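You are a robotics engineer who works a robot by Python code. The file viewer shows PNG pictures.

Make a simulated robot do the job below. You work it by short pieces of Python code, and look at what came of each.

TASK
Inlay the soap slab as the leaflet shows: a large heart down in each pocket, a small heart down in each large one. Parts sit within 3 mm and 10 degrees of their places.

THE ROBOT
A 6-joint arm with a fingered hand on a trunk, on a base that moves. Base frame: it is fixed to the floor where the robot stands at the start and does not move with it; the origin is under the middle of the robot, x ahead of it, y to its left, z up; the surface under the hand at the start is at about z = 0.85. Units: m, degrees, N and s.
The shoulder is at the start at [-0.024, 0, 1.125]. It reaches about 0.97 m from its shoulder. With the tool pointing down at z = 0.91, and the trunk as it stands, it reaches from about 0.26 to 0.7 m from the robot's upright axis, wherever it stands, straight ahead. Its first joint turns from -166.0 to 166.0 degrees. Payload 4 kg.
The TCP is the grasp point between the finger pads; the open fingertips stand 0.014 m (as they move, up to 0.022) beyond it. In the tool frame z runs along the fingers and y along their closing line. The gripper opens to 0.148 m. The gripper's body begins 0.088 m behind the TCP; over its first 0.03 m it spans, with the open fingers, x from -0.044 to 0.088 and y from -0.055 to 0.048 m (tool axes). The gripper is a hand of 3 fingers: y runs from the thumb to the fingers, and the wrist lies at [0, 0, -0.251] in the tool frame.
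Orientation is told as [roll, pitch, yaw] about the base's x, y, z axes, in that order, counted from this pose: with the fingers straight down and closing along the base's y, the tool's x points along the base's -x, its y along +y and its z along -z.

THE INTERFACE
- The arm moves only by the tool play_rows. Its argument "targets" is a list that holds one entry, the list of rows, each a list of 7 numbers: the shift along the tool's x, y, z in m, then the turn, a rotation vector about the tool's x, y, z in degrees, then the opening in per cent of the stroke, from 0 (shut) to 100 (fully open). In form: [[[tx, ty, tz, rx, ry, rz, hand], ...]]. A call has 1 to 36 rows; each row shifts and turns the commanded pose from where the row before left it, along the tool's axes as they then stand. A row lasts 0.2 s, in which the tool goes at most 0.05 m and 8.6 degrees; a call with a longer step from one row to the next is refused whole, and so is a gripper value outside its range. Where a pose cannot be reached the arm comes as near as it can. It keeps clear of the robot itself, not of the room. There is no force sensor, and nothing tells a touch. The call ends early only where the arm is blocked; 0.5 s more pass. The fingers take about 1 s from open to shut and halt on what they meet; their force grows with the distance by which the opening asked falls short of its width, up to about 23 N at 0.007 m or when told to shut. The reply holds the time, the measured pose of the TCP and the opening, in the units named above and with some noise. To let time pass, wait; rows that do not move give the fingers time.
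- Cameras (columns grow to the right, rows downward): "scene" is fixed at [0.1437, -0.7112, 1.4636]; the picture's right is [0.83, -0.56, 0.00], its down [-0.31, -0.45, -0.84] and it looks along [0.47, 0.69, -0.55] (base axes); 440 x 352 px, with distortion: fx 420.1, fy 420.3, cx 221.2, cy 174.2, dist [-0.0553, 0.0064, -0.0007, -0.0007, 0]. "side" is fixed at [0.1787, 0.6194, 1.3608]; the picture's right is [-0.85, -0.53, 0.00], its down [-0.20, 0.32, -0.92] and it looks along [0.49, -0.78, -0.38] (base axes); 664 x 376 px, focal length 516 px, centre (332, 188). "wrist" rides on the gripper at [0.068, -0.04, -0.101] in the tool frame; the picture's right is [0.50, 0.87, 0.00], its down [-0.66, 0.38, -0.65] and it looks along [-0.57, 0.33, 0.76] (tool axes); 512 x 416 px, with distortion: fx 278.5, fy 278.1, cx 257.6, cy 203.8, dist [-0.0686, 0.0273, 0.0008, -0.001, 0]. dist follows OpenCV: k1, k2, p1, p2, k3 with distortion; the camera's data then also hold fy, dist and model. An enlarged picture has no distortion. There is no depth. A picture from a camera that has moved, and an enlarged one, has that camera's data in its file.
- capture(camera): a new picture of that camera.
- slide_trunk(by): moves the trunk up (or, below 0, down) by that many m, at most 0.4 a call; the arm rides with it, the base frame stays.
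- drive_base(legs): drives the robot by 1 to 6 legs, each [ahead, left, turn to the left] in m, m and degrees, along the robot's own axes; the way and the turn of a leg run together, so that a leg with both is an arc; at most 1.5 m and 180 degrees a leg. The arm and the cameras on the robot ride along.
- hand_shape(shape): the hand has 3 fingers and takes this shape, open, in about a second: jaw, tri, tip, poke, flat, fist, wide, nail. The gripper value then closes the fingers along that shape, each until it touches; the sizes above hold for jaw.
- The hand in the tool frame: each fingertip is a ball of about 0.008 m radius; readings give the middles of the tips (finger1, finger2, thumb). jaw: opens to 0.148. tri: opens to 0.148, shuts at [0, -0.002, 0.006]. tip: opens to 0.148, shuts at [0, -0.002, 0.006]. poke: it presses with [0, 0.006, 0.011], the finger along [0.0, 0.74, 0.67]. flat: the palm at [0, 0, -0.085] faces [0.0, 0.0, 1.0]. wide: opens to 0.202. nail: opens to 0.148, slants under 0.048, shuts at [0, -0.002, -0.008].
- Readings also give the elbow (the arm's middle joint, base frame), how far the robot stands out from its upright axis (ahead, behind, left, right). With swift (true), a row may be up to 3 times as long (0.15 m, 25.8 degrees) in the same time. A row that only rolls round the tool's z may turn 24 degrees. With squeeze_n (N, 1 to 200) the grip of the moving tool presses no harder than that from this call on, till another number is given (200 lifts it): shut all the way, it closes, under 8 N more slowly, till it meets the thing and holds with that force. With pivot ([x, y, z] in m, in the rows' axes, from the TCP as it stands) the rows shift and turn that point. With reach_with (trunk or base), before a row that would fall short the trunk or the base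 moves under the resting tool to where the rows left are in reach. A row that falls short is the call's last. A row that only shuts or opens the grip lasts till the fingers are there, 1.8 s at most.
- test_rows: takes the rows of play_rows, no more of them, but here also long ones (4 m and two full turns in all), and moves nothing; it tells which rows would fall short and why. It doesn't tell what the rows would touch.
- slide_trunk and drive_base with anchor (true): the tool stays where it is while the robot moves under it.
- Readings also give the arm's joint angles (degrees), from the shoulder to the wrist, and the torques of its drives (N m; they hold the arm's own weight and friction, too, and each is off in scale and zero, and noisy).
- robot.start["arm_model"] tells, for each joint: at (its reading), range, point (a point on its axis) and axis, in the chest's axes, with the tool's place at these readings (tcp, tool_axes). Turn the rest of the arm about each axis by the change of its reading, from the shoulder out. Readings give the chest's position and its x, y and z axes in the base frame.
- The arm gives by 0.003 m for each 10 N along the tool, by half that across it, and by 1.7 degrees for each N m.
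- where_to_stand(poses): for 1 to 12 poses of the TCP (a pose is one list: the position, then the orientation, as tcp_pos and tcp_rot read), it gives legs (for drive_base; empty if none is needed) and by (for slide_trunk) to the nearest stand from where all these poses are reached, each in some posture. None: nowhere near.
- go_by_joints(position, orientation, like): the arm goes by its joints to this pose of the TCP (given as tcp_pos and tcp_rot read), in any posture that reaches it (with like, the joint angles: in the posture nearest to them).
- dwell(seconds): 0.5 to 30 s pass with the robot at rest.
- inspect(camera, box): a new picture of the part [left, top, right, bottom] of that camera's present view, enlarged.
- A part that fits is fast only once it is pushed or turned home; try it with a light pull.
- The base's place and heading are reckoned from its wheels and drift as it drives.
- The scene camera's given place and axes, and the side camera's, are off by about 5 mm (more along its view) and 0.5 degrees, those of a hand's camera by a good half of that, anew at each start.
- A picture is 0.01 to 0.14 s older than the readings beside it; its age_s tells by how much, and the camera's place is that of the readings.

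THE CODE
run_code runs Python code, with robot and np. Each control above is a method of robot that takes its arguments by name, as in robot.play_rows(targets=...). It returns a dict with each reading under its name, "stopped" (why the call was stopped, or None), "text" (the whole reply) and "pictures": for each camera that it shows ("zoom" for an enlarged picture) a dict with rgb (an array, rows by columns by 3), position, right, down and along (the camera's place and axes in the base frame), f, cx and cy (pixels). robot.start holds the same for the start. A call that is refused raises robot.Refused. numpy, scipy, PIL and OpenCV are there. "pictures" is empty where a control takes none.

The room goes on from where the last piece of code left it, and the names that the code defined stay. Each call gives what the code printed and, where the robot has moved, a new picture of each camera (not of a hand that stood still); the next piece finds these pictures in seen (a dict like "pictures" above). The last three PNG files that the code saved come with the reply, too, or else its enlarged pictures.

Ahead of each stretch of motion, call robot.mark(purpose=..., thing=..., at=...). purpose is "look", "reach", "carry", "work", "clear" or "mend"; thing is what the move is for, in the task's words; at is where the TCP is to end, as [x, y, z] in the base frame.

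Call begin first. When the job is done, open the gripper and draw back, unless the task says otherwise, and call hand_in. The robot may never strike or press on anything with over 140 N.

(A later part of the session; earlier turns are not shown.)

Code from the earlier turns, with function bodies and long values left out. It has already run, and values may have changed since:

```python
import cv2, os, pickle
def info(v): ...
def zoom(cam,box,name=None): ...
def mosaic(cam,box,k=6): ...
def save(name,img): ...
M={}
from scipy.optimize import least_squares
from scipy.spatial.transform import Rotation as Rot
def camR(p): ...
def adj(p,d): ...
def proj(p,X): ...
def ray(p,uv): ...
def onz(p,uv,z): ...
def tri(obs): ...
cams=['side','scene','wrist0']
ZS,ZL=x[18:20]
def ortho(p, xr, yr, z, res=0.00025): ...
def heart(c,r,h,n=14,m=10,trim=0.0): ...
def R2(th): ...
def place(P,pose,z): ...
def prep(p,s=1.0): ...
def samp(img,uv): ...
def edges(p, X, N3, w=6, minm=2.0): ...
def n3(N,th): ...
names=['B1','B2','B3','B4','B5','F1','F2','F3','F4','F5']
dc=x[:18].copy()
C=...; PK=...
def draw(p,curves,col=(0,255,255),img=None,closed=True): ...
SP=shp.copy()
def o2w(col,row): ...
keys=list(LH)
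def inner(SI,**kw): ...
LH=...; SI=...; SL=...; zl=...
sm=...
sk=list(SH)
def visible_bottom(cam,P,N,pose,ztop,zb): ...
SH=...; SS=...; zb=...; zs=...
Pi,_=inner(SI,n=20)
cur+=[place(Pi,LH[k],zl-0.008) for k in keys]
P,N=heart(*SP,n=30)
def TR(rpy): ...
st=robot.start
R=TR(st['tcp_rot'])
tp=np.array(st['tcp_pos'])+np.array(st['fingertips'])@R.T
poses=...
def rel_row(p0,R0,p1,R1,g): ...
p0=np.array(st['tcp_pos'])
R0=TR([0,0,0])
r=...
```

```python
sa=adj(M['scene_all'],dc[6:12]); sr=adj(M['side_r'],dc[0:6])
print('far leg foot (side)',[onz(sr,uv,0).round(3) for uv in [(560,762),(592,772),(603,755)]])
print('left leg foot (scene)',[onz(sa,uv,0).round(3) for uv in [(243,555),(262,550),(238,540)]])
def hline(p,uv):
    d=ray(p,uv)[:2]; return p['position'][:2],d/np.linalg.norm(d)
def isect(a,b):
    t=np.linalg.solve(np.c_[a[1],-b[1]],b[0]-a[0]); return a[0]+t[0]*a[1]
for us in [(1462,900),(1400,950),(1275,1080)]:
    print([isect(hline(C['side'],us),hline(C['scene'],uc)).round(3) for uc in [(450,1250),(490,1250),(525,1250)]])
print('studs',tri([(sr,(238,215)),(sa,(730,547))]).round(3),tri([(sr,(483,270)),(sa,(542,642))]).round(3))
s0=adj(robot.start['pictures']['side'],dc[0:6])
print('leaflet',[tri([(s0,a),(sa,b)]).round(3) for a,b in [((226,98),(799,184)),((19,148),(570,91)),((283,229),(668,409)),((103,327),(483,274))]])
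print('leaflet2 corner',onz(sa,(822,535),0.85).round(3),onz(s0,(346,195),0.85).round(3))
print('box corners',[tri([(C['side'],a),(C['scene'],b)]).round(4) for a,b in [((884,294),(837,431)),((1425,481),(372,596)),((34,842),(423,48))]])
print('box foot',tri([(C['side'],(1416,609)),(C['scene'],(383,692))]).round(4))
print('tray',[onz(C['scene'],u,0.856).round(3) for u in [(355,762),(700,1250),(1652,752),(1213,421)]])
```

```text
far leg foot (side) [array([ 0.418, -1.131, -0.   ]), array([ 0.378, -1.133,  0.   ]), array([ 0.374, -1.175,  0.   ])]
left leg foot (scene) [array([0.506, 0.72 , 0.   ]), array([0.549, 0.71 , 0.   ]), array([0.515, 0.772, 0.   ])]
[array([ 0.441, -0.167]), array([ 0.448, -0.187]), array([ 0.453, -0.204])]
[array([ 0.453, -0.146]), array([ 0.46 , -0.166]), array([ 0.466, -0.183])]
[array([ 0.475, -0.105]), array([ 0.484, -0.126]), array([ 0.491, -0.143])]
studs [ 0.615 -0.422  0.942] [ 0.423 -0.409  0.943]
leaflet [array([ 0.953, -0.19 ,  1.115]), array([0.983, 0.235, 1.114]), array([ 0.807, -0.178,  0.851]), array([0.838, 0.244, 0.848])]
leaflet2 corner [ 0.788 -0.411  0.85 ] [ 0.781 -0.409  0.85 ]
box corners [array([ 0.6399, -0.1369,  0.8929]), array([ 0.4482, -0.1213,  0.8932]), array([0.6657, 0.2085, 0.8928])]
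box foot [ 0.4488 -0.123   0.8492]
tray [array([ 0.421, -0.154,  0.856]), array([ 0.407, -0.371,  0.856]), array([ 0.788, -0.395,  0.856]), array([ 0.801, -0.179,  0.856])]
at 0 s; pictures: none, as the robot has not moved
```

```python
SLt=np.array([0.01113,0.0118,0.0303]); SSt=np.array([0.00535,0.00555,0.0144])
def sdist(shape,pose,Q):
    P,_=heart(*shape,n=40,m=12); poly=(place(P,pose,0)[:,:2]*1e3).astype(np.float32)
    return np.array([-cv2.pointPolygonTest(poly,(float(q[0]*1e3),float(q[1]*1e3)),True)*1e-3 for q in np.atleast_2d(Q)])
def sd0(shape,Q):
    c,r,h=shape; Q=np.atleast_2d(Q).copy(); sg=np.sign(Q[:,1]+1e-12); Q[:,1]=abs(Q[:,1])
    d=np.hypot(h,c); ang=np.arctan2(c,h)+np.arcsin(r/d); L=np.sqrt(d*d-r*r); t=np.array([np.cos(ang),np.sin(ang)]); n=np.array([-t[1],t[0]])
    s=(Q-[-h,0])@t; D=np.zeros(len(Q)); N=np.zeros((len(Q),2))
    for i,q in enumerate(Q):
        if s[i]<0: v=q-[-h,0]; D[i]=np.linalg.norm(v); N[i]=v/D[i]
        elif s[i]<L and (q-[-h,0])@n>-0.005: D[i]=(q-[-h,0])@n; N[i]=n
        else: v=q-[0,c]; D[i]=np.linalg.norm(v)-r; N[i]=v/np.linalg.norm(v)
    N[:,1]*=sg
    return D,N
RF=0.0107
def grasp(shape,delta,RF=RF):
    a=np.radians(delta+np.array([0,120,240])); E=np.c_[np.cos(a),np.sin(a)]
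    s=least_squares(lambda v: sd0(shape,v[:2]+v[2]*E)[0]-RF,[-shape[2]/4,0,shape[2]*0.55+RF],x_scale=1e-3)
    D,N=sd0(shape,s.x[:2]+s.x[2]*E)
    return s.x,E,np.degrees(np.arcsin(E[:,0]*N[:,1]-E[:,1]*N[:,0]))
for d in range(0,61,10):
    g,E,an=grasp(SLt,d); g2,_,an2=grasp(SSt,d); print(d,(g*1e3).round(1),an.round(0),'|',(g2*1e3).round(1),an2.round(0))
def clear(k,delta,present,margin=0.003):
    shape,pose=(SLt,LH[k]) if k in LH else (SSt,SH[k])
    g,E,_=grasp(shape,delta); F=(g[:2]+(g[2]+margin)*E)@R2(pose[2]).T+pose[:2]
    out=[]
    for j in present:
        if j==k: continue
        sh,po=(SLt,LH[j]) if j in LH else (SSt,SH[j])
        out.append((round(1e3*(sdist(sh,po,F).min()-RF),1),j))
    return sorted(out)[:2]
allp=list(LH)+list(SH)
for k in LH:
    if k!='blue': print(k,[(d,clear(k,d,allp)) for d in (0,)])
for d in range(-60,61,10): print('p2',d,clear('p2',d,allp))
for k in SH: print(k,clear(k,0,['blue']+list(SH)))
```

```text
0 [-7.1 -0.  26.7] [-30.  12. -12.] | [-3.2 -0.  18.5] [-19.  12. -12.]
10 [-6.1 -1.3 27.7] [-30.   2. -22.] | [-2.8 -0.8 19. ] [-20.   2. -15.]
20 [-5.3 -2.2 29.3] [-29.  -8. -17.] | [-2.3 -1.1 19.8] [-19.  -8. -11.]
30 [-4.5 -2.1 31. ] [-24. -18. -12.] | [-2.1 -0.9 20.6] [-16. -18.  -7.]
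40 [-4.4 -1.3 32.8] [-17. -28.  -7.] | [-2.3 -0.4 21.5] [-10. -21.  -5.]
50 [-5.4 -0.3 34.5] [ -8. -22.  -3.] | [-2.7 -0.1 22.1] [ -5. -10.  -3.]
60 [-5.9 -0.  35.1] [-1. -0.  1.] | [-2.8  0.  22.3] [-1. -0.  1.]
g1 [(0, [(np.float64(5.6), 'w1'), (np.float64(5.9), 'p1')])]
y1 [(0, [(np.float64(8.3), 'blue'), (np.float64(21.3), 'g1')])]
p1 [(0, [(np.float64(-1.5), 'w3'), (np.float64(8.3), 'v1')])]
v1 [(0, [(np.float64(10.7), 'p1'), (np.float64(12.7), 'p2')])]
o1 [(0, [(np.float64(6.3), 'w2'), (np.float64(21.2), 'blue')])]
p2 [(0, [(np.float64(-6.1), 'r4'), (np.float64(9.6), 'gs')])]
g2 [(0, [(np.float64(6.3), 'b2'), (np.float64(9.1), 'w2')])]
o2 [(0, [(np.float64(4.6), 'w2'), (np.float64(14.0), 'g2')])]
y2 [(0, [(np.float64(12.7), 'r3'), (np.float64(24.6), 'v2')])]
v2 [(0, [(np.float64(12.7), 'b2'), (np.float64(17.4), 'y2')])]
p2 -60 [(np.float64(-6.0), 'r3'), (np.float64(7.3), 'r4')]
p2 -50 [(np.float64(1.2), 'r3'), (np.float64(11.3), 'v1')]
p2 -40 [(np.float64(6.5), 'gs'), (np.float64(8.9), 'r3')]
p2 -30 [(np.float64(3.2), 'gs'), (np.float64(5.8), 'r4')]
p2 -20 [(np.float64(-0.0), 'r4'), (np.float64(3.7), 'gs')]
p2 -10 [(np.float64(-4.0), 'r4'), (np.float64(6.3), 'gs')]
p2 0 [(np.float64(-6.1), 'r4'), (np.float64(9.6), 'gs')]
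p2 10 [(np.float64(-9.5), 'r4'), (np.float64(4.5), 'r3')]
p2 20 [(np.float64(-10.5), 'r4'), (np.float64(-2.4), 'r3')]
p2 30 [(np.float64(-10.2), 'r4'), (np.float64(-8.6), 'r3')]
p2 40 [(np.float64(-13.6), 'r3'), (np.float64(-7.5), 'r4')]
p2 50 [(np.float64(-11.9), 'r3'), (np.float64(0.1), 'r4')]
p2 60 [(np.float64(-6.0), 'r3'), (np.float64(7.3), 'r4')]
w1 [(np.float64(24.2), 'b1'), (np.float64(47.1), 'r1')]
b1 [(np.float64(-3.8), 'r1'), (np.float64(29.8), 'w1')]
r1 [(np.float64(-2.0), 'b1'), (np.float64(9.6), 'r2')]
r2 [(np.float64(18.4), 'r1'), (np.float64(43.6), 'r4')]
r3 [(np.float64(11.0), 'gs'), (np.float64(21.1), 'r4')]
r4 [(np.float64(-9.4), 'gs'), (np.float64(26.3), 'b2')]
gs [(np.float64(-4.8), 'b2'), (np.float64(-2.5), 'r4')]
b2 [(np.float64(4.0), 'gs'), (np.float64(36.8), 'r3')]
ys [(np.float64(51.6), 'b2'), (np.float64(74.3), 'w2')]
w2 [(np.float64(52.6), 'b2'), (np.float64(65.3), 'gs')]
w3 [(np.float64(-4.7), 'blue'), (np.float64(61.9), 'w4')]
w4 [(np.float64(11.4), 'blue'), (np.float64(49.3), 'w3')]
at 0 s; pictures: none, as the robot has not moved
```

```python
def cl(k,present,ds=range(-60,61,10),m=0.003): print(k,[(d,float(clear(k,d,present,m)[0][0]),clear(k,d,present,m)[0][1]) for d in ds])
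cl('p1',allp,range(-20,21,5)); cl('p2',[k for k in allp if k not in('y2','v1')],range(-50,-19,5))
rest=['blue']+list(SH)
for k in ('b1','r1','r4','w3','b2'): cl(k,rest)
PKd=dict(zip(names,PK))
for n in names:
    o=[]
    for d in (0,-35):
        g,E,_=grasp(SLt,d); F=(g[:2]+(g[2]+0.004)*E)@R2(PKd[n][2]).T+PKd[n][:2]
        o.append(sorted((round(float(1e3*(sdist(SLt,PKd[m],F).min()-RF)),1),m) for m in names if m!=n)[:2])
    print(n,o)
AM=robot.start['arm_model']; JI=[0,1,3,4,5,6]
def fk(q,cp,cR):
    p=np.array(AM['tcp']); R=np.array(AM['tool_axes']).T
    for i in JI[::-1]:
        ax=np.array(AM['axis'][i]); ax=ax/np.linalg.norm(ax); Q=Rot.from_rotvec(ax*np.radians(q[i]-AM['at'][i])).as_matrix(); pt=np.array(AM['point'][i])
        p=pt+Q@(p-pt); R=Q@R
    return cp+cR@p,cR@R
cp0=np.array(st['chest position']); cR0=np.array(st['chest axes']).T
print(fk(st['joint angles'],cp0,cR0))
def ik(p,R,q0,cp,cR):
    def f(v):
        q=np.array(q0,float); q[JI]=v; a,B=fk(q,cp,cR)
        return np.r_[(a-p)*1e3,np.degrees(Rot.from_matrix(B.T@R).as_rotvec())*3]
    s=least_squares(f,np.array(q0,float)[JI]); q=np.array(q0,float); q[JI]=s.x; return q,np.abs(s.fun).max()
for b in [(0.10,-0.22),(0.11,-0.22)]:
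  for p in [(0.746,-0.379,0.868),(0.755,-0.324,0.95),(0.61,0.169,0.95),(0.525,0.174,0.9),(0.457,-0.27,0.868)]:
    q,e=ik(np.array(p),TR([0,0,0]),st['joint angles'],cp0+[*b,0],cR0); print(b,p,q.round(0),round(e,2))
```

```text
p1 [(-20, -0.7, 'w3'), (-15, -2.0, 'w3'), (-10, -2.7, 'w3'), (-5, -2.6, 'w3'), (0, -1.5, 'w3'), (5, -0.3, 'w3'), (10, 1.3, 'w3'), (15, 3.3, 'w3'), (20, 5.1, 'r1')]
p2 [(-50, 1.2, 'r3'), (-45, 5.1, 'r3'), (-40, 6.5, 'gs'), (-35, 4.3, 'gs'), (-30, 3.2, 'gs'), (-25, 2.7, 'r4'), (-20, -0.0, 'r4')]
b1 [(-60, -2.0, 'r1'), (-50, 2.0, 'r1'), (-40, 5.3, 'r1'), (-30, 5.2, 'r1'), (-20, 1.1, 'r1'), (-10, -1.8, 'r1'), (0, -3.8, 'r1'), (10, -6.5, 'r1'), (20, -9.3, 'r1'), (30, -12.1, 'r1'), (40, -11.3, 'r1'), (50, -6.5, 'r1'), (60, -2.0, 'r1')]
r1 [(-60, -8.6, 'b1'), (-50, -12.8, 'b1'), (-40, -13.6, 'b1'), (-30, -9.9, 'b1'), (-20, -6.5, 'b1'), (-10, -4.7, 'b1'), (0, -2.0, 'b1'), (10, 1.9, 'b1'), (20, 6.3, 'b1'), (30, 3.1, 'b1'), (40, -0.4, 'b1'), (50, -4.3, 'b1'), (60, -8.6, 'b1')]
r4 [(-60, 8.2, 'gs'), (-50, 4.1, 'gs'), (-40, 0.0, 'gs'), (-30, -3.9, 'gs'), (-20, -7.9, 'gs'), (-10, -10.6, 'gs'), (0, -9.4, 'gs'), (10, -6.5, 'gs'), (20, -3.6, 'gs'), (30, -1.9, 'gs'), (40, 0.8, 'gs'), (50, 4.7, 'gs'), (60, 8.2, 'gs')]
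w3 [(-60, -2.4, 'blue'), (-50, 2.2, 'blue'), (-40, 6.9, 'blue'), (-30, 5.9, 'blue'), (-20, 2.4, 'blue'), (-10, -1.1, 'blue'), (0, -4.7, 'blue'), (10, -8.8, 'blue'), (20, -11.5, 'blue'), (30, -11.8, 'blue'), (40, -9.8, 'blue'), (50, -6.5, 'blue'), (60, -2.4, 'blue')]
b2 [(-60, -2.6, 'gs'), (-50, -5.3, 'gs'), (-40, -5.4, 'gs'), (-30, -3.6, 'gs'), (-20, -1.2, 'gs'), (-10, 1.5, 'gs'), (0, 4.0, 'gs'), (10, 5.8, 'gs'), (20, 8.7, 'gs'), (30, 9.2, 'gs'), (40, 5.2, 'gs'), (50, 1.2, 'gs'), (60, -2.6, 'gs')]
B1 [[(3.0, 'B2'), (30.4, 'F1')], [(18.4, 'B2'), (35.1, 'F1')]]
B2 [[(15.1, 'B1'), (15.2, 'B3')], [(-1.5, 'B1'), (21.9, 'B3')]]
B3 [[(2.9, 'B2'), (19.9, 'B4')], [(4.0, 'B2'), (5.3, 'B4')]]
B4 [[(3.0, 'B5'), (19.9, 'B3')], [(-4.0, 'B3'), (18.4, 'B5')]]
B5 [[(15.1, 'B4'), (39.3, 'F5')], [(-1.5, 'B4'), (25.8, 'F5')]]
F1 [[(15.1, 'F2'), (23.4, 'B1')], [(22.0, 'B1'), (22.0, 'F2')]]
F2 [[(2.9, 'F1'), (19.9, 'F3')], [(3.9, 'F1'), (5.2, 'F3')]]
F3 [[(2.9, 'F4'), (19.9, 'F2')], [(-4.0, 'F2'), (18.3, 'F4')]]
F4 [[(15.1, 'F3'), (15.2, 'F5')], [(-1.5, 'F3'), (22.0, 'F5')]]
F5 [[(2.9, 'F4'), (25.8, 'B5')], [(4.0, 'F4'), (38.1, 'B4')]]
(array([0.41780159, 0.00764479, 1.11768274]), array([[-9.99993890e-01,  4.31350637e-04, -4.46435038e-05],
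       [ 4.43756954e-04,  9.99999824e-01, -3.44586653e-04],
       [ 4.44905956e-05, -4.30458784e-04, -9.99993924e-01]]))
(0.1, -0.22) (0.746, -0.379, 0.868) [  13.   60.    0.   48.    2.   65. -104.] 0.0
(0.1, -0.22) (0.755, -0.324, 0.95) [  9.  54.   0.  46.   1.  72. -99.] 0.0
(0.1, -0.22) (0.61, 0.169, 0.95) [-37.  50.   0.  58.  -5.  66. -51.] 0.0
(0.1, -0.22) (0.525, 0.174, 0.9) [-42.  44.   0.  80.  -7.  51. -44.] 0.0
(0.1, -0.22) (0.457, -0.27, 0.868) [   7.   23.    0.  128.    3.   21. -100.] 0.0
(0.11, -0.22) (0.746, -0.379, 0.868) [  14.   58.    0.   52.    2.   62. -104.] 0.0
(0.11, -0.22) (0.755, -0.324, 0.95) [  9.  52.   0.  51.   1.  70. -99.] 0.0
(0.11, -0.22) (0.61, 0.169, 0.95) [-37.  48.   0.  61.  -5.  65. -51.] 0.0
(0.11, -0.22) (0.525, 0.174, 0.9) [-42.  43.   0.  83.  -7.  49. -43.] 0.0
(0.11, -0.22) (0.457, -0.27, 0.868) [   8.   23.    0.  130.    3.   20. -100.] 0.0
at 0 s; pictures: none, as the robot has not moved
```

```python
robot.mark(purpose='reach',thing='large yellow heart',at=[0.465,-0.191,0.870])
r=robot.drive_base(legs=[[0.097,-0.225,0]]); print(r['text']); LAST=r
c=robot.capture(camera='wrist'); print(c.keys(), info(c['pictures']['wrist']))
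```

```text
t: 2.9
tcp_pos: [0.5178, -0.2112, 1.1181]
tcp_rot: [0.0, 0.0, 0.2]
grip_width: 0.148
shape: jaw
fingertips: [[0.0709, 0.0417, 0.0056], [-0.0714, 0.0416, 0.0059], [0.0006, -0.0817, 0.0057]]
joint angles: [-1.2, 4.4, 0.0, 103.8, -0.2, 64.2, -88.7]
joint torques: [0.35, -9.25, 0.0, -9.63, -0.02, -0.01, 0.0]
elbow: [0.1891, -0.2196, 1.4825]
trunk travel left (down, up): [-0.275, 0.042]
robot x, y, heading: [0.0992, -0.2236, 0.1]
stands out: [0.501, 0.278, 0.36, 0.26]
chest position: [0.0449, -0.2229, 1.1289]
chest axes: [[0.9912, 0.0042, -0.1325], [-0.0041, 1.0, 0.0004], [0.1325, 0.0002, 0.9912]]
dict_keys(['stopped', 'text', 'taken', 'pictures']) {'position': [0.4498, -0.2511, 1.2184], 'right': [-0.5043, 0.8635, 0.0002], 'down': [0.6538, 0.3816, 0.6534], 'along': [0.5641, 0.3296, -0.757], 'f': 278.5, 'cx': 257.6, 'cy': 203.8, 'fy': 278.1, 'dist': [-0.0686, 0.0273, 0.0008, -0.001, 0.0], 'model': 'radial', 'age_s': 0.101, 'rgb': (416, 512, 3)}
at 3 s; pictures: scene, wrist, side
```

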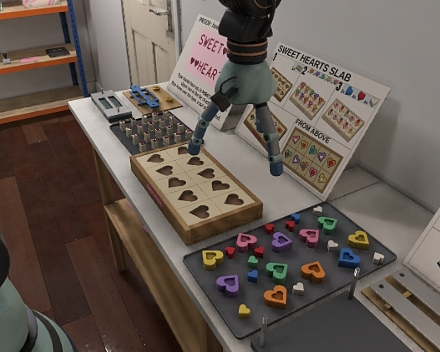

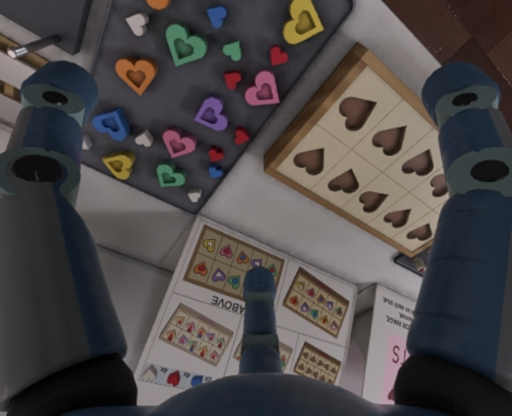

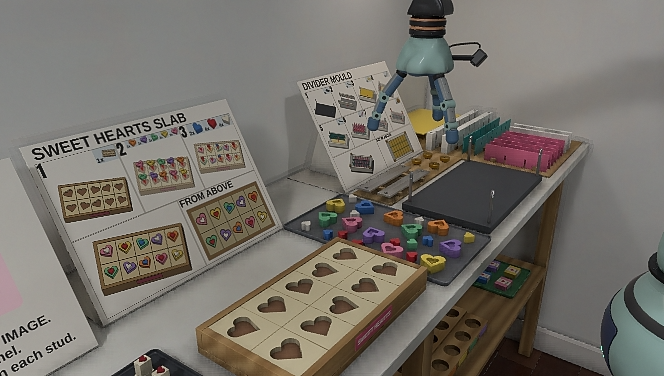

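```python
M['wrist1']=mosaic('wrist',[85,0,450,260],k=4)
save('a.png',M['wrist1']['rgb'])
PKd=dict(zip(names,[p.copy() for p in PK]))
W=dict(ZS=ZS,zl=zl,zs=zs)
def curves_static(skip=()):
    out=[]
    P,N=heart(*SP,trim=1)
    for n in names:
        if n not in skip: out.append((n,'pk',place(P,PKd[n],W['ZS']),n3(N,PKd[n][2])))
    P,N=heart(*SL,trim=1);Pi,Ni=inner(SI,trim=1,n=8,m=6)
    for k in LH:
        if k not in skip:
            out.append((k,'out',place(P,LH[k],W['zl']),n3(N,LH[k][2]))); out.append((k,'in',place(Pi,LH[k],W['zl']),n3(Ni,LH[k][2])))
    P,N=heart(*SS,trim=1,n=10,m=7)
    for k in SH:
        if k not in skip: out.append((k,'out',place(P,SH[k],W['zs']),n3(N,SH[k][2])))
    return out
def facing(p,X,NN):
    v=p['position']-X; v[:,2]=0; v/=np.linalg.norm(v,axis=1,keepdims=True); return (v*NN).sum(1)
def fitcam(p,curves,ws=(16,10,6,4,3),d0=None,sig=(0.004,0.5),mask=None,verbose=True):
    d=np.zeros(6) if d0 is None else np.array(d0); g=prep(p)
    X=np.vstack([c[2] for c in curves]); NN=np.vstack([c[3] for c in curves]); isout=np.concatenate([np.full(len(c[2]),c[1]=='out') for c in curves])
    for w in ws:
        q=adj(p,d); e,n,ok,_=edges(q,X,NN,w=w)
        ok&=((X-q['position'])@q['along']>0.02)
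        if w<8: ok&=~(isout&(facing(q,X,NN)>0.1))
        if mask is not None: ok&=mask(X)
        f=lambda d: np.r_[((proj(adj(p,d),X[ok])-e[ok])*n[ok]).sum(1),d[:3]/sig[0],d[3:]/np.radians(sig[1])]
        s=least_squares(f,d,loss='cauchy' if w<12 else 'soft_l1',f_scale=max(0.7,w/6),x_scale=1e-3); d=s.x
    if verbose: print('fitcam n',ok.sum(),'med',np.median(abs(s.fun)).round(2),(d[:3]*1e3).round(2),np.degrees(d[3:]).round(2))
    return adj(p,d),d
q,d=fitcam(M['wrist1'],curves_static(),d0=dc[12:18])
print(dc[12:15]*1e3,np.degrees(dc[15:18]))
print(q['position']-M['wrist1']['position'], C['wrist0']['position']-M['wrist0']['position'])
save('a.png',draw(q,[c[2] for c in curves_static()]))
```

```text
fitcam n 971 med 0.19 [-7.17 -2.12 -0.47] [-0.38  0.18  0.02]
[-0.75430713  0.54001885  0.20866274] [-0.06890603  0.0929074  -0.07215851]
[ 0.00196794 -0.00715654 -0.001029  ] [ 0.00084913 -0.00038098  0.00019485]
at 3 s; pictures: a.png
```

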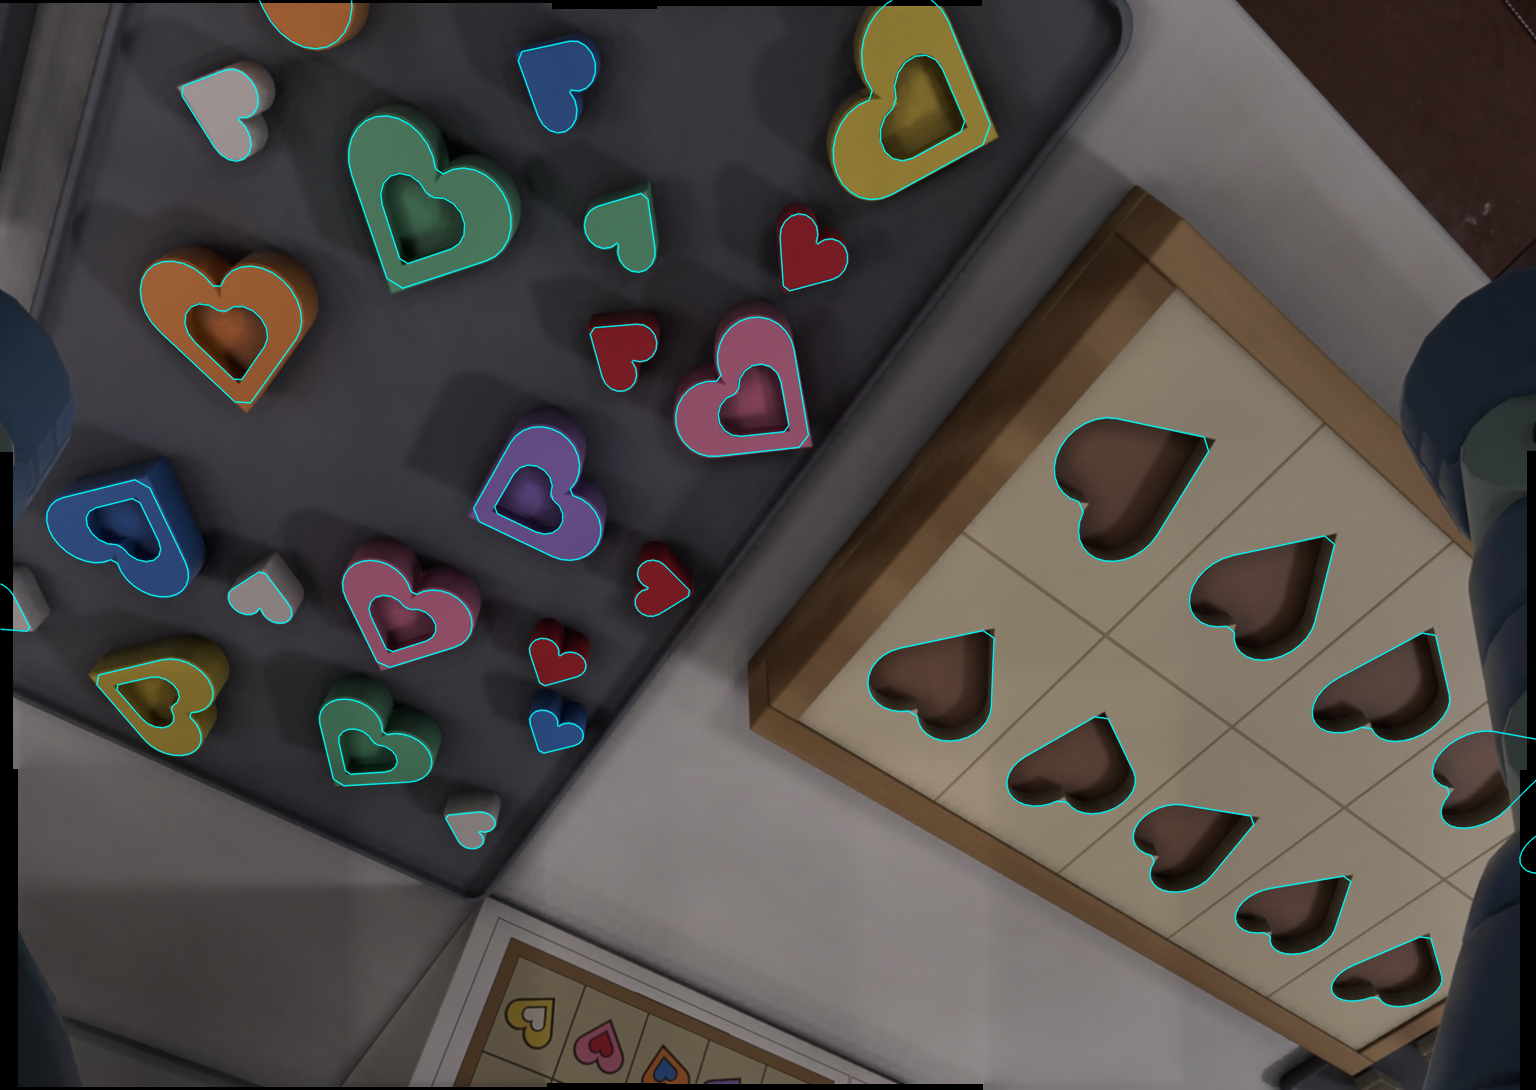

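```python
from scipy.sparse import lil_matrix
DC={'side':dc[0:6].copy(),'scene':dc[6:12].copy(),'wrist0':dc[12:18].copy(),'wrist1':d.copy()}
def globalBA(use,its=2):
    global SP,SL,SI,SS
    objs=[('pk',n) for n in names]+[('L',k) for k in LH]+[('S',k) for k in SH]
    D={'pk':PKd,'L':LH,'S':SH}
    def unpack(v):
        sp,sl,si,ss=v[0:3],v[3:6],v[6:10],v[10:13]; z=dict(pk=v[13],L=v[14],S=v[15])
        cam={c:adj(M[c],v[16+6*i:22+6*i]) for i,c in enumerate(use)}; o=v[16+6*len(use):].reshape(-1,3)
        shp={'pk':[heart(*sp,trim=1)],'L':[heart(*sl,trim=1),inner(si,trim=1,n=8,m=6)],'S':[heart(*ss,trim=1,n=10,m=7)]}
        X=[];NN=[];out=[];idx=[]
        for j,(t,k) in enumerate(objs):
            for m,(P,N) in enumerate(shp[t]):
                X.append(place(P,o[j],z[t]));NN.append(n3(N,o[j][2]));out.append(np.full(len(P),t!='pk' and m==0));idx.append(np.full(len(P),j))
        return cam,np.vstack(X),np.vstack(NN),np.concatenate(out),np.concatenate(idx)
    v=np.r_[SP,SL,SI,SS,W['ZS'],W['zl'],W['zs'],np.concatenate([DC[c] for c in use]),np.array([D[t][k] for t,k in objs]).ravel()]
    for c in use: prep(M[c])
    for it in range(its):
        cam,X,NN,out,idx=unpack(v); ob={}
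        for c in use:
            e,n,ok,_=edges(cam[c],X,NN,w=3); ok&=~(out&(facing(cam[c],X,NN)>0.1))
            r_=((proj(cam[c],X)-e)*n).sum(1)
            for j in range(len(objs)):
                m=ok&(idx==j)
                if m.sum()<8 or np.median(abs(r_[m]))>1.2: ok&=idx!=j
            ob[c]=(e,n,ok)
        def f(v):
            cam,X,_,_,_=unpack(v); r=[((proj(cam[c],X[o[2]])-o[0][o[2]])*o[1][o[2]]).sum(1) for c,o in ob.items()]
            for i,c in enumerate(use):
                s_={'side':1,'scene':1,'wrist0':0.55}.get(c,30); d=v[16+6*i:22+6*i]
                r+=[d[:3]/(np.array([.003,.003,.005])*s_)*0.5,d[3:]/(np.radians(.35)*s_)*0.5]
            return np.concatenate(r)
        s=least_squares(f,v,loss='soft_l1',f_scale=0.5,x_scale=1e-3,max_nfev=15); v=s.x
        print('BA',len(s.fun),np.median(abs(s.fun)).round(3))
    SP,SL,SI,SS=v[0:3].copy(),v[3:6].copy(),v[6:10].copy(),v[10:13].copy(); W.update(ZS=v[13],zl=v[14],zs=v[15])
    for i,c in enumerate(use): DC[c]=v[16+6*i:22+6*i].copy(); print(c,(DC[c][:3]*1e3).round(1),np.degrees(DC[c][3:]).round(2))
    for (t,k),o in zip(objs,v[16+6*len(use):].reshape(-1,3)): D[t][k]=o.copy()
    print(SP*1e3,SL*1e3,SI*1e3,SS*1e3,W)
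globalBA(['side','scene','wrist0','wrist1'])
for D in (PKd,LH,SH): print({k:[float(a) for a in np.r_[v[:2]*1e3,np.degrees(v[2])].round(1)] for k,v in D.items()})
# nominal camera mount in the tool frame
w0=robot.start['pictures']['wrist']; print(TR([0,0,0]).T@camR(w0), TR([0,0,0.2]).T@camR(M['wrist1']))
for c in ('wrist0','wrist1'):
    q=adj(M[c],DC[c]); print((q['position']-M[c]['position'])*1e3,np.degrees(Rot.from_matrix(camR(q)@camR(M[c]).T).as_rotvec()))
```

```text
BA 3786 0.127
BA 4052 0.117
side [-1.7  1.   0.5] [ 0.09  0.16 -0.08]
scene [-4.5 -0.8 -1.4] [-0.11 -0.15 -0.14]
wrist0 [-0.9 -0.1 -0.2] [-0.3   0.23 -0.1 ]
wrist1 [-6.3 -1.1 -1.1] [-0.37  0.18  0.02]
[11.11018385 12.85350391 31.83520715] [11.13061015 11.61965833 29.9091861 ] [ 5.28758257  6.49695645 15.74547318 -5.83442453] [ 5.28460368  5.5447611  14.30297824] {'ZS': np.float64(0.8924682133735057), 'zl': np.float64(0.8702103271703643), 'zs': np.float64(0.8671985660747631)}
{'B1': [616.3, 172.3, 20.8], 'B2': [612.1, 104.5, -4.2], 'B3': [606.3, 36.7, -29.3], 'B4': [602.1, -20.6, 20.8], 'B5': [597.9, -88.5, -4.2], 'F1': [532.4, 175.0, -4.2], 'F2': [526.6, 107.3, -29.2], 'F3': [522.4, 49.9, 20.8], 'F4': [518.2, -18.0, -4.2], 'F5': [512.4, -85.7, -29.2]}
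{'g1': [730.7, -246.6, 166.5], 'y1': [754.2, -316.2, 92.3], 'p1': [669.8, -255.9, -179.0], 'blue': [698.1, -346.6, -4.7], 'v1': [608.1, -228.5, 133.9], 'o1': [605.0, -335.6, -152.9], 'p2': [550.2, -195.6, -95.0], 'g2': [546.6, -293.6, 178.2], 'o2': [510.1, -335.8, 88.5], 'y2': [466.6, -197.4, -75.0], 'v2': [450.0, -270.0, -164.0]}
{'w1': [755.4, -196.7, 86.5], 'b1': [692.7, -189.4, -181.7], 'r1': [664.5, -201.8, -180.6], 'r2': [622.8, -185.5, -68.2], 'r3': [505.9, -195.5, -184.4], 'r4': [558.9, -227.0, 84.3], 'gs': [531.6, -243.8, -3.7], 'b2': [507.1, -272.1, 89.3], 'ys': [444.2, -331.7, 4.7], 'w2': [557.0, -345.4, 94.8], 'w3': [697.4, -300.6, 10.5], 'w4': [744.7, -381.2, -106.1]}
[[ 4.99913571e-01 -6.55334861e-01 -5.66235501e-01]
 [ 8.66074992e-01  3.77720475e-01  3.27477254e-01]
 [-7.28518228e-04 -6.54112730e-01  7.56396725e-01]] [[ 5.01267538e-01 -6.55120514e-01 -5.65285740e-01]
 [ 8.65292325e-01  3.79351032e-01  3.27661389e-01]
 [-2.15968946e-04 -6.53383430e-01  7.57027111e-01]]
[ 0.25481162 -0.83801843  0.1070135 ] [ 0.24493975 -0.20386622  0.2249299 ]
[ 1.81836699 -6.21100332  0.08213375] [ 0.31580791 -0.24327145  0.09837564]
at 3 s; pictures: none, as the robot has not moved
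```

```python
def Rz(a): return Rot.from_euler('z',a,degrees=True).as_matrix()
RX=Rot.from_matrix([TR([0,0,0]).T@camR(w0),TR([0,0,0.22]).T@camR(M['wrist1'])]).mean().as_matrix(); PX=np.array([0.068,-0.04,-0.101])
def tool_from_cam(p):
    R=camR(p)@RX.T; return np.array(p['position'])-R@PX,R
def yaw_of(R,near=0):
    a=np.degrees(np.arctan2(-R[1,0],-R[0,0])); return near+(a-near+180)%360-180
p_,R_=tool_from_cam(M['wrist1']); print(p_,yaw_of(R_))
CMD=dict(p=p_.copy(),yaw=0.22,g=100.0)
CAL=dict(t=np.array([0.0015,-0.0055,0.0]),yaw=0.0,dx=np.zeros(6)); PIV=np.array([0.57,-0.15,0.88])
def r2w(p): return PIV+Rz(CAL['yaw'])@(np.array(p)-PIV)+CAL['t']
def w2r(p): return PIV+Rz(-CAL['yaw'])@(np.array(p)-CAL['t']-PIV)
def pct(w): return float(np.clip(w/0.148*100,0,100))
def sstep(s): s=np.clip(s,0,1); return s*s*(3-2*s)
def trap(s,a=0.22):
    s=np.clip(s,0,1); v=1/(1-a)
    return np.where(s<a,v*s*s/(2*a),np.where(s>1-a,1-v*(1-s)**2/(2*a),v*(s-a/2)))
def to_rows(way):
    rows=[];p,y=CMD['p'],CMD['yaw']
    for (p1,y1,g) in way:
        rows.append([*map(float,TR([0,0,y]).T@(np.array(p1)-p)),0.0,0.0,float(-(y1-y)),float(g)]); p,y=np.array(p1),y1
    return rows
LOG=[]
def play(way,**kw):
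    global LAST
    for i in range(0,len(way),36):
        part=way[i:i+36]; rows=to_rows(part)
        r=robot.play_rows(targets=[rows],**kw); LAST=r
        if r['stopped']:
            print('STOPPED',r['text']); raise RuntimeError('stopped')
        CMD.update(p=np.array(part[-1][0]),yaw=part[-1][1],g=part[-1][2])
    e=(np.array(r['tcp_pos'])-CMD['p'])*1e3; ey=(r['tcp_rot'][2]-CMD['yaw']+180)%360-180
    LOG.append((dict(CMD),{k:v for k,v in r.items() if k not in('pictures','text')}))
    print('t',r['t'],'err mm',e.round(1),'tilt',r['tcp_rot'][:2],'yaw err',round(ey,2),'width',r['grip_width'],'j7',r['joint angles'][6])
    return r
def line(p0,y0,g0,p1,y1,g1,n):
    s=sstep(np.arange(1,n+1)/n)
    return [(np.array(p0)+(np.array(p1)-p0)*a,y0+(y1-y0)*a,g0+(g1-g0)*a) for a in s]
def grasp_world(k,delta=0,pose=None):
    shape=SLt if k in LH else SSt
    pose=pose if pose is not None else (LH[k] if k in LH else SH[k])
    g,E,_=grasp(shape,delta)
    return g[:2]@R2(pose[2]).T+pose[:2],np.degrees(pose[2])+delta,2*(g[2]-RF)
xy,th,wd=grasp_world('y2'); print(xy,th,wd)
tgt=w2r([*xy,0.905]); ty=th-30
n=18; s=np.arange(1,n+1)/n; p0=CMD['p']
way=[(np.r_[p0[:2]+(tgt[:2]-p0[:2])*trap(a/0.85),p0[2]+(tgt[2]-p0[2])*trap(a,0.3)],CMD['yaw']+(ty-CMD['yaw'])*float(trap(a/0.92,0.15)),100+(pct(0.046)-100)*float(sstep(a/0.7))) for a in s]
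rows=np.array(to_rows(way)); print(np.linalg.norm(rows[:,:3],axis=1).max(),abs(rows[:,5]).max())
print(robot.test_rows(targets=[rows.tolist()])['text'])
robot.mark(purpose='reach',thing='large yellow heart',at=[float(a) for a in w2r([*xy,0.871])])
r=play(way); print(r['text'])
```

```text
[ 0.51759243 -0.21084488  1.11736183] 0.25481175748117835
[ 0.46471535 -0.19055851] -74.96708363162642 0.03190591518233693
0.017592371062811887 7.47279650693568
every row is in reach
fingertips at the last pose, as now bent (base frame): [[0.521, -0.127, 0.899], [0.484, -0.265, 0.899], [0.384, -0.164, 0.898]]
t 6.8 err mm [-1.   0.3  0.3] tilt [0.1, -0.1] yaw err 0.17 width 0.0452 j7 21.8
t: 6.8
tcp_pos: [0.4622, -0.1848, 0.9053]
tcp_rot: [0.1, -0.1, -104.8]
grip_width: 0.0452
shape: jaw
fingertips: [[0.028, 0.0151, 0.0057], [-0.027, 0.0162, 0.0065], [0.0002, -0.0307, 0.0064]]
joint angles: [-5.3, 18.3, 0.0, 126.9, -1.7, 27.1, 21.8]
joint torques: [-0.53, -10.32, 0.01, -6.22, -0.07, -0.09, 0.1]
elbow: [0.2713, -0.2096, 1.4467]
joints allow a turn about the tool's z of: [150.0, -190.0]
trunk travel left (down, up): [-0.275, 0.042]
robot x, y, heading: [0.0992, -0.2238, 0.1]
stands out: [0.419, 0.278, 0.361, 0.26]
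chest position: [0.0446, -0.2227, 1.1289]
chest axes: [[0.9912, 0.0041, -0.1322], [-0.0041, 1.0, 0.0001], [0.1322, 0.0005, 0.9912]]
at 7 s; pictures: scene, wrist, side
```

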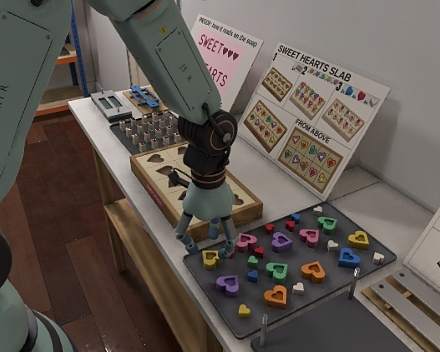

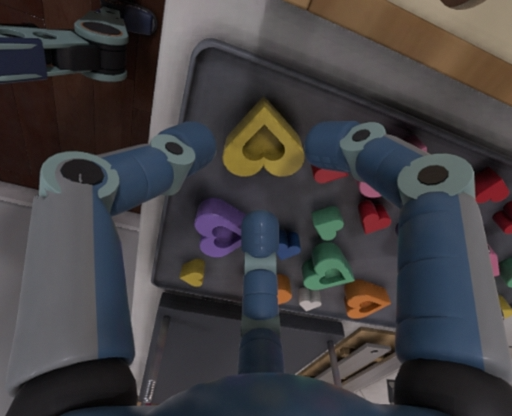

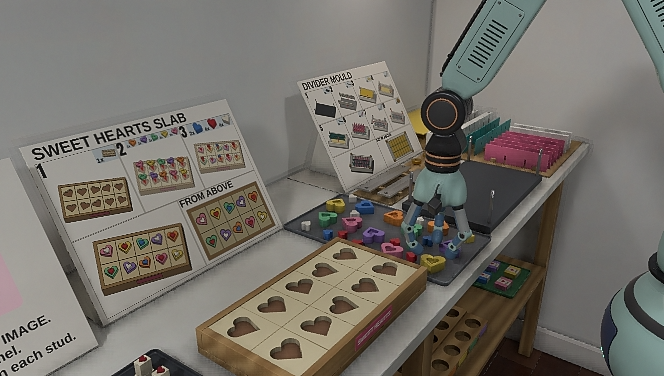

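```python
M['sh1']=mosaic('side',[385,170,490,280],k=6); M['ch1']=mosaic('scene',[165,180,255,275],k=6)
M['wrist2']=mosaic('wrist',[60,40,512,330],k=3)
q,d=fitcam(M['wrist2'],curves_static(skip=names),ws=(20,14,10,6,4,3),d0=np.r_[camR(M['wrist2']).T@CAL['t'],DC['wrist1'][3:]],sig=(0.02,1)); DC['wrist2']=d
print((q['position']-M['wrist2']['position'])*1e3,np.degrees(Rot.from_matrix(camR(q)@camR(M['wrist2']).T).as_rotvec()))
pt,Rt=tool_from_cam(M['wrist2']); print((pt-CMD['p'])*1e3,yaw_of(Rt,CMD['yaw'])-CMD['yaw'])
tp=r2w(CMD['p'])+np.array(LAST['fingertips'])@TR([0,0,CMD['yaw']]).T
def circles(p,tp,img=None,rad=0.008):
    img=p['rgb'].copy() if img is None else img
    for t in tp:
        u=proj(p,t); rr=rad*p['f']/((t-p['position'])@p['along'])
        cv2.circle(img,tuple(int(a) for a in np.round(u*16)),int(rr*16),(255,255,0),1,cv2.LINE_AA,4)
    return img
up=lambda im,f: cv2.resize(im,None,fx=f,fy=f,interpolation=cv2.INTER_CUBIC)
save('a.png',up(circles(adj(M['sh1'],DC['side']),tp),1.5)); save('b.png',up(circles(adj(M['ch1'],DC['scene']),tp),1.5))
save('c.png',circles(q,tp,draw(q,[c[2] for c in curves_static(skip=names)])))
```

```text
fitcam n 353 med 0.18 [-3.65  4.95  5.66] [-0.31  0.21  0.05]
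[-1.56994322 -8.14542259 -1.03198582] [-0.2452586  -0.26200592  0.0952258 ]
[0.21149839 0.34969879 0.09135379] 0.102232252207898
at 7 s; pictures: a.png, b.png, c.png
```

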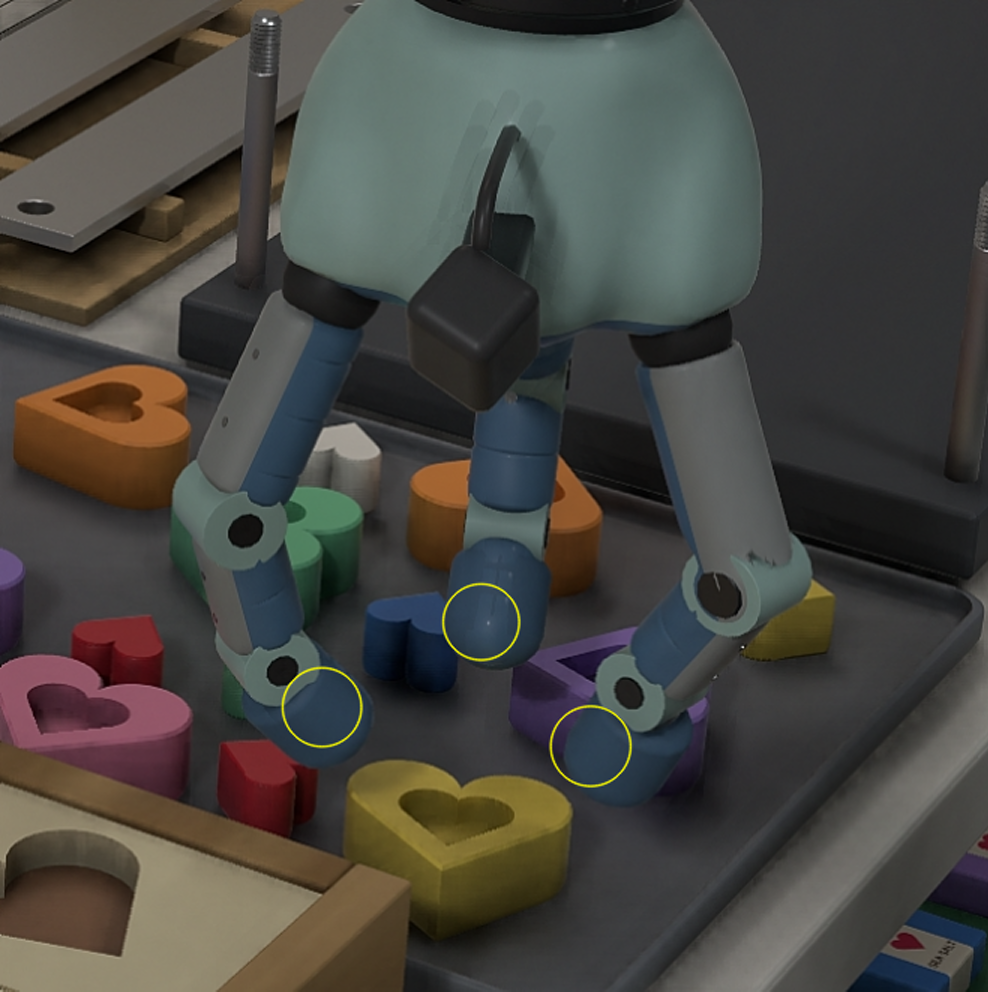

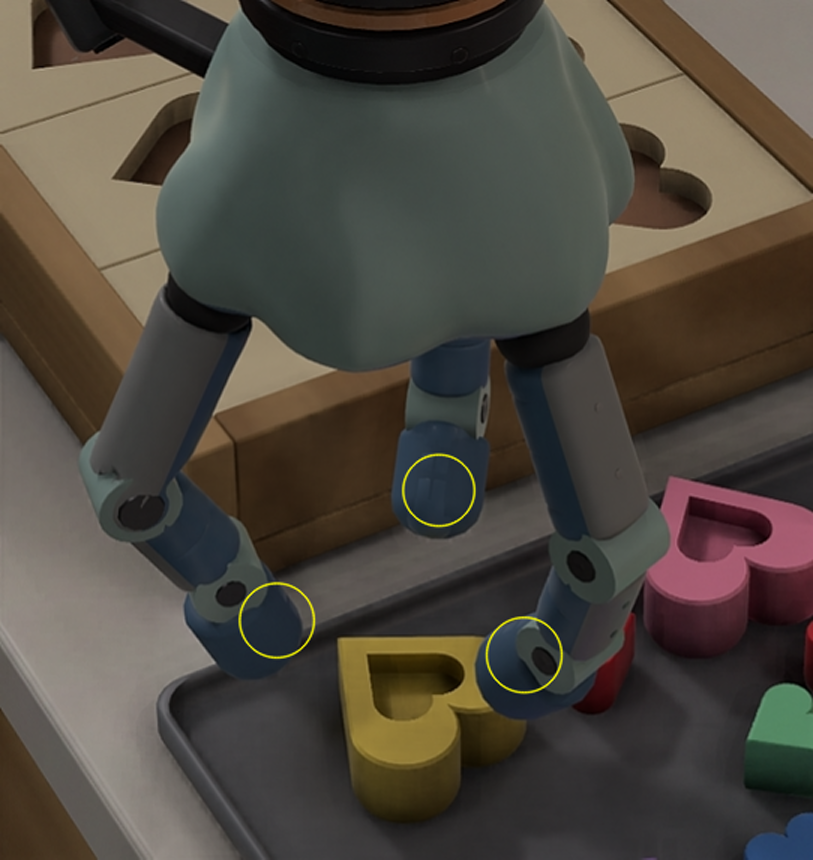

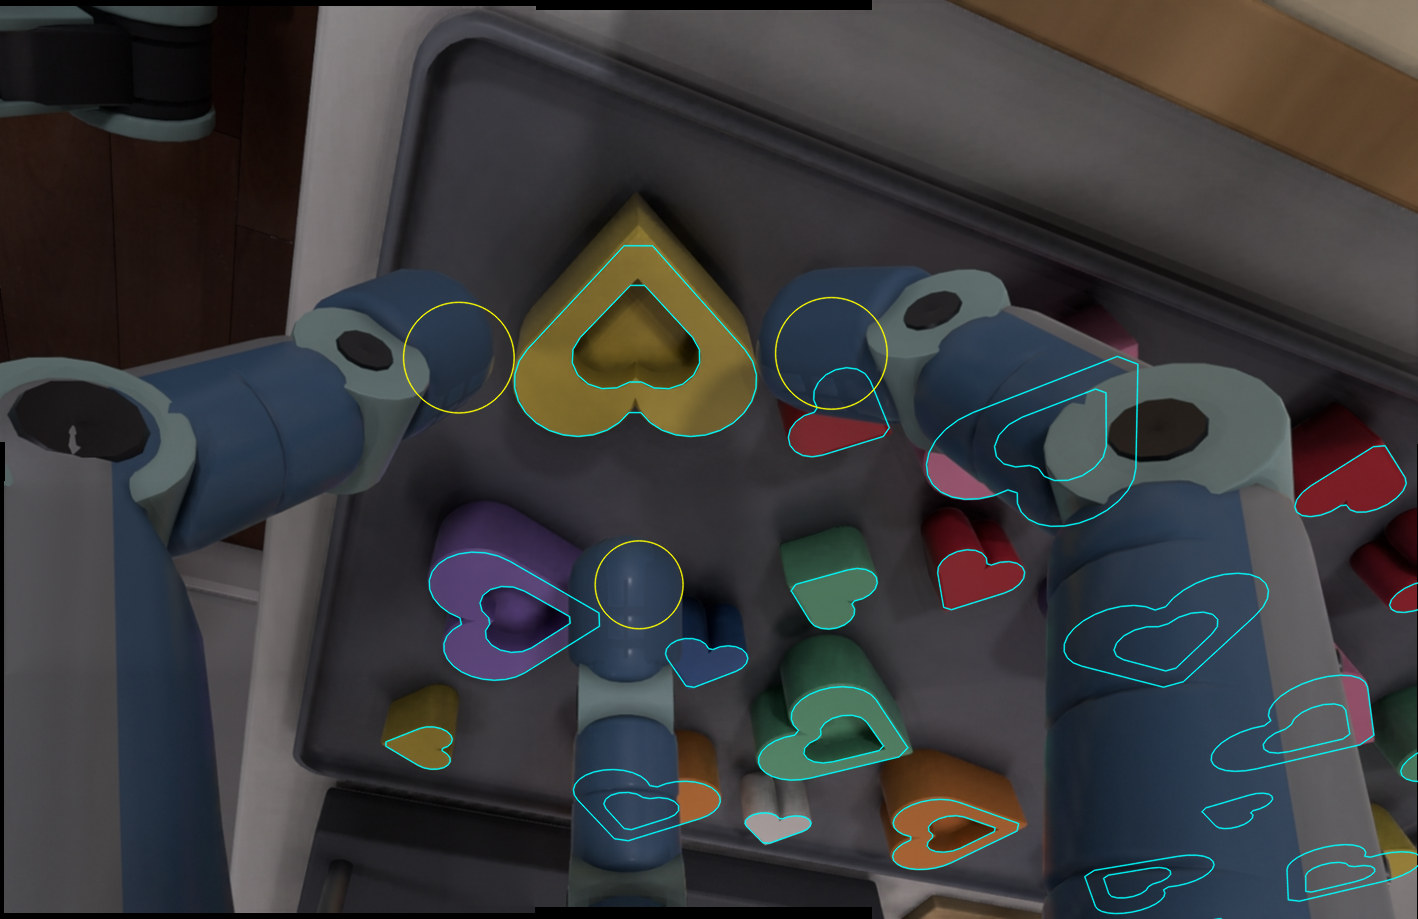

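```python
A=adj(M['sh1'],DC['side']); B=adj(M['ch1'],DC['scene'])
M['wf']=mosaic('wrist',[140,95,390,290],k=5); Wf=adj(M['wf'],DC['wrist2'])
def crop(p,ctr,hw,hh,f):
    u=proj(p,ctr); x0,y0=u[0]-hw,u[1]-hh
    Mx=np.array([[f,0,-x0*f],[0,f,-y0*f]]); q={k:v for k,v in p.items() if k!='_g'}
    q.update(rgb=cv2.warpAffine(p['rgb'],Mx,(int(2*hw*f),int(2*hh*f)),flags=cv2.INTER_CUBIC),f=p['f']*f,cx=(p['cx']-x0)*f,cy=(p['cy']-y0)*f); return q
ctr=tp.mean(0)
A2=crop(A,ctr+[0,0,0.005],200,120,4); B2=crop(B,ctr+[0,0,0.005],170,130,4)
gam=lambda im,g=0.6:(255*(im/255.)**g).astype(np.uint8)
save('a.png',gam(A2['rgb'])); save('b.png',gam(B2['rgb'])); save('c.png',gam(Wf['rgb']))
```

```text
at 7 s; pictures: a.png, b.png, c.png
```

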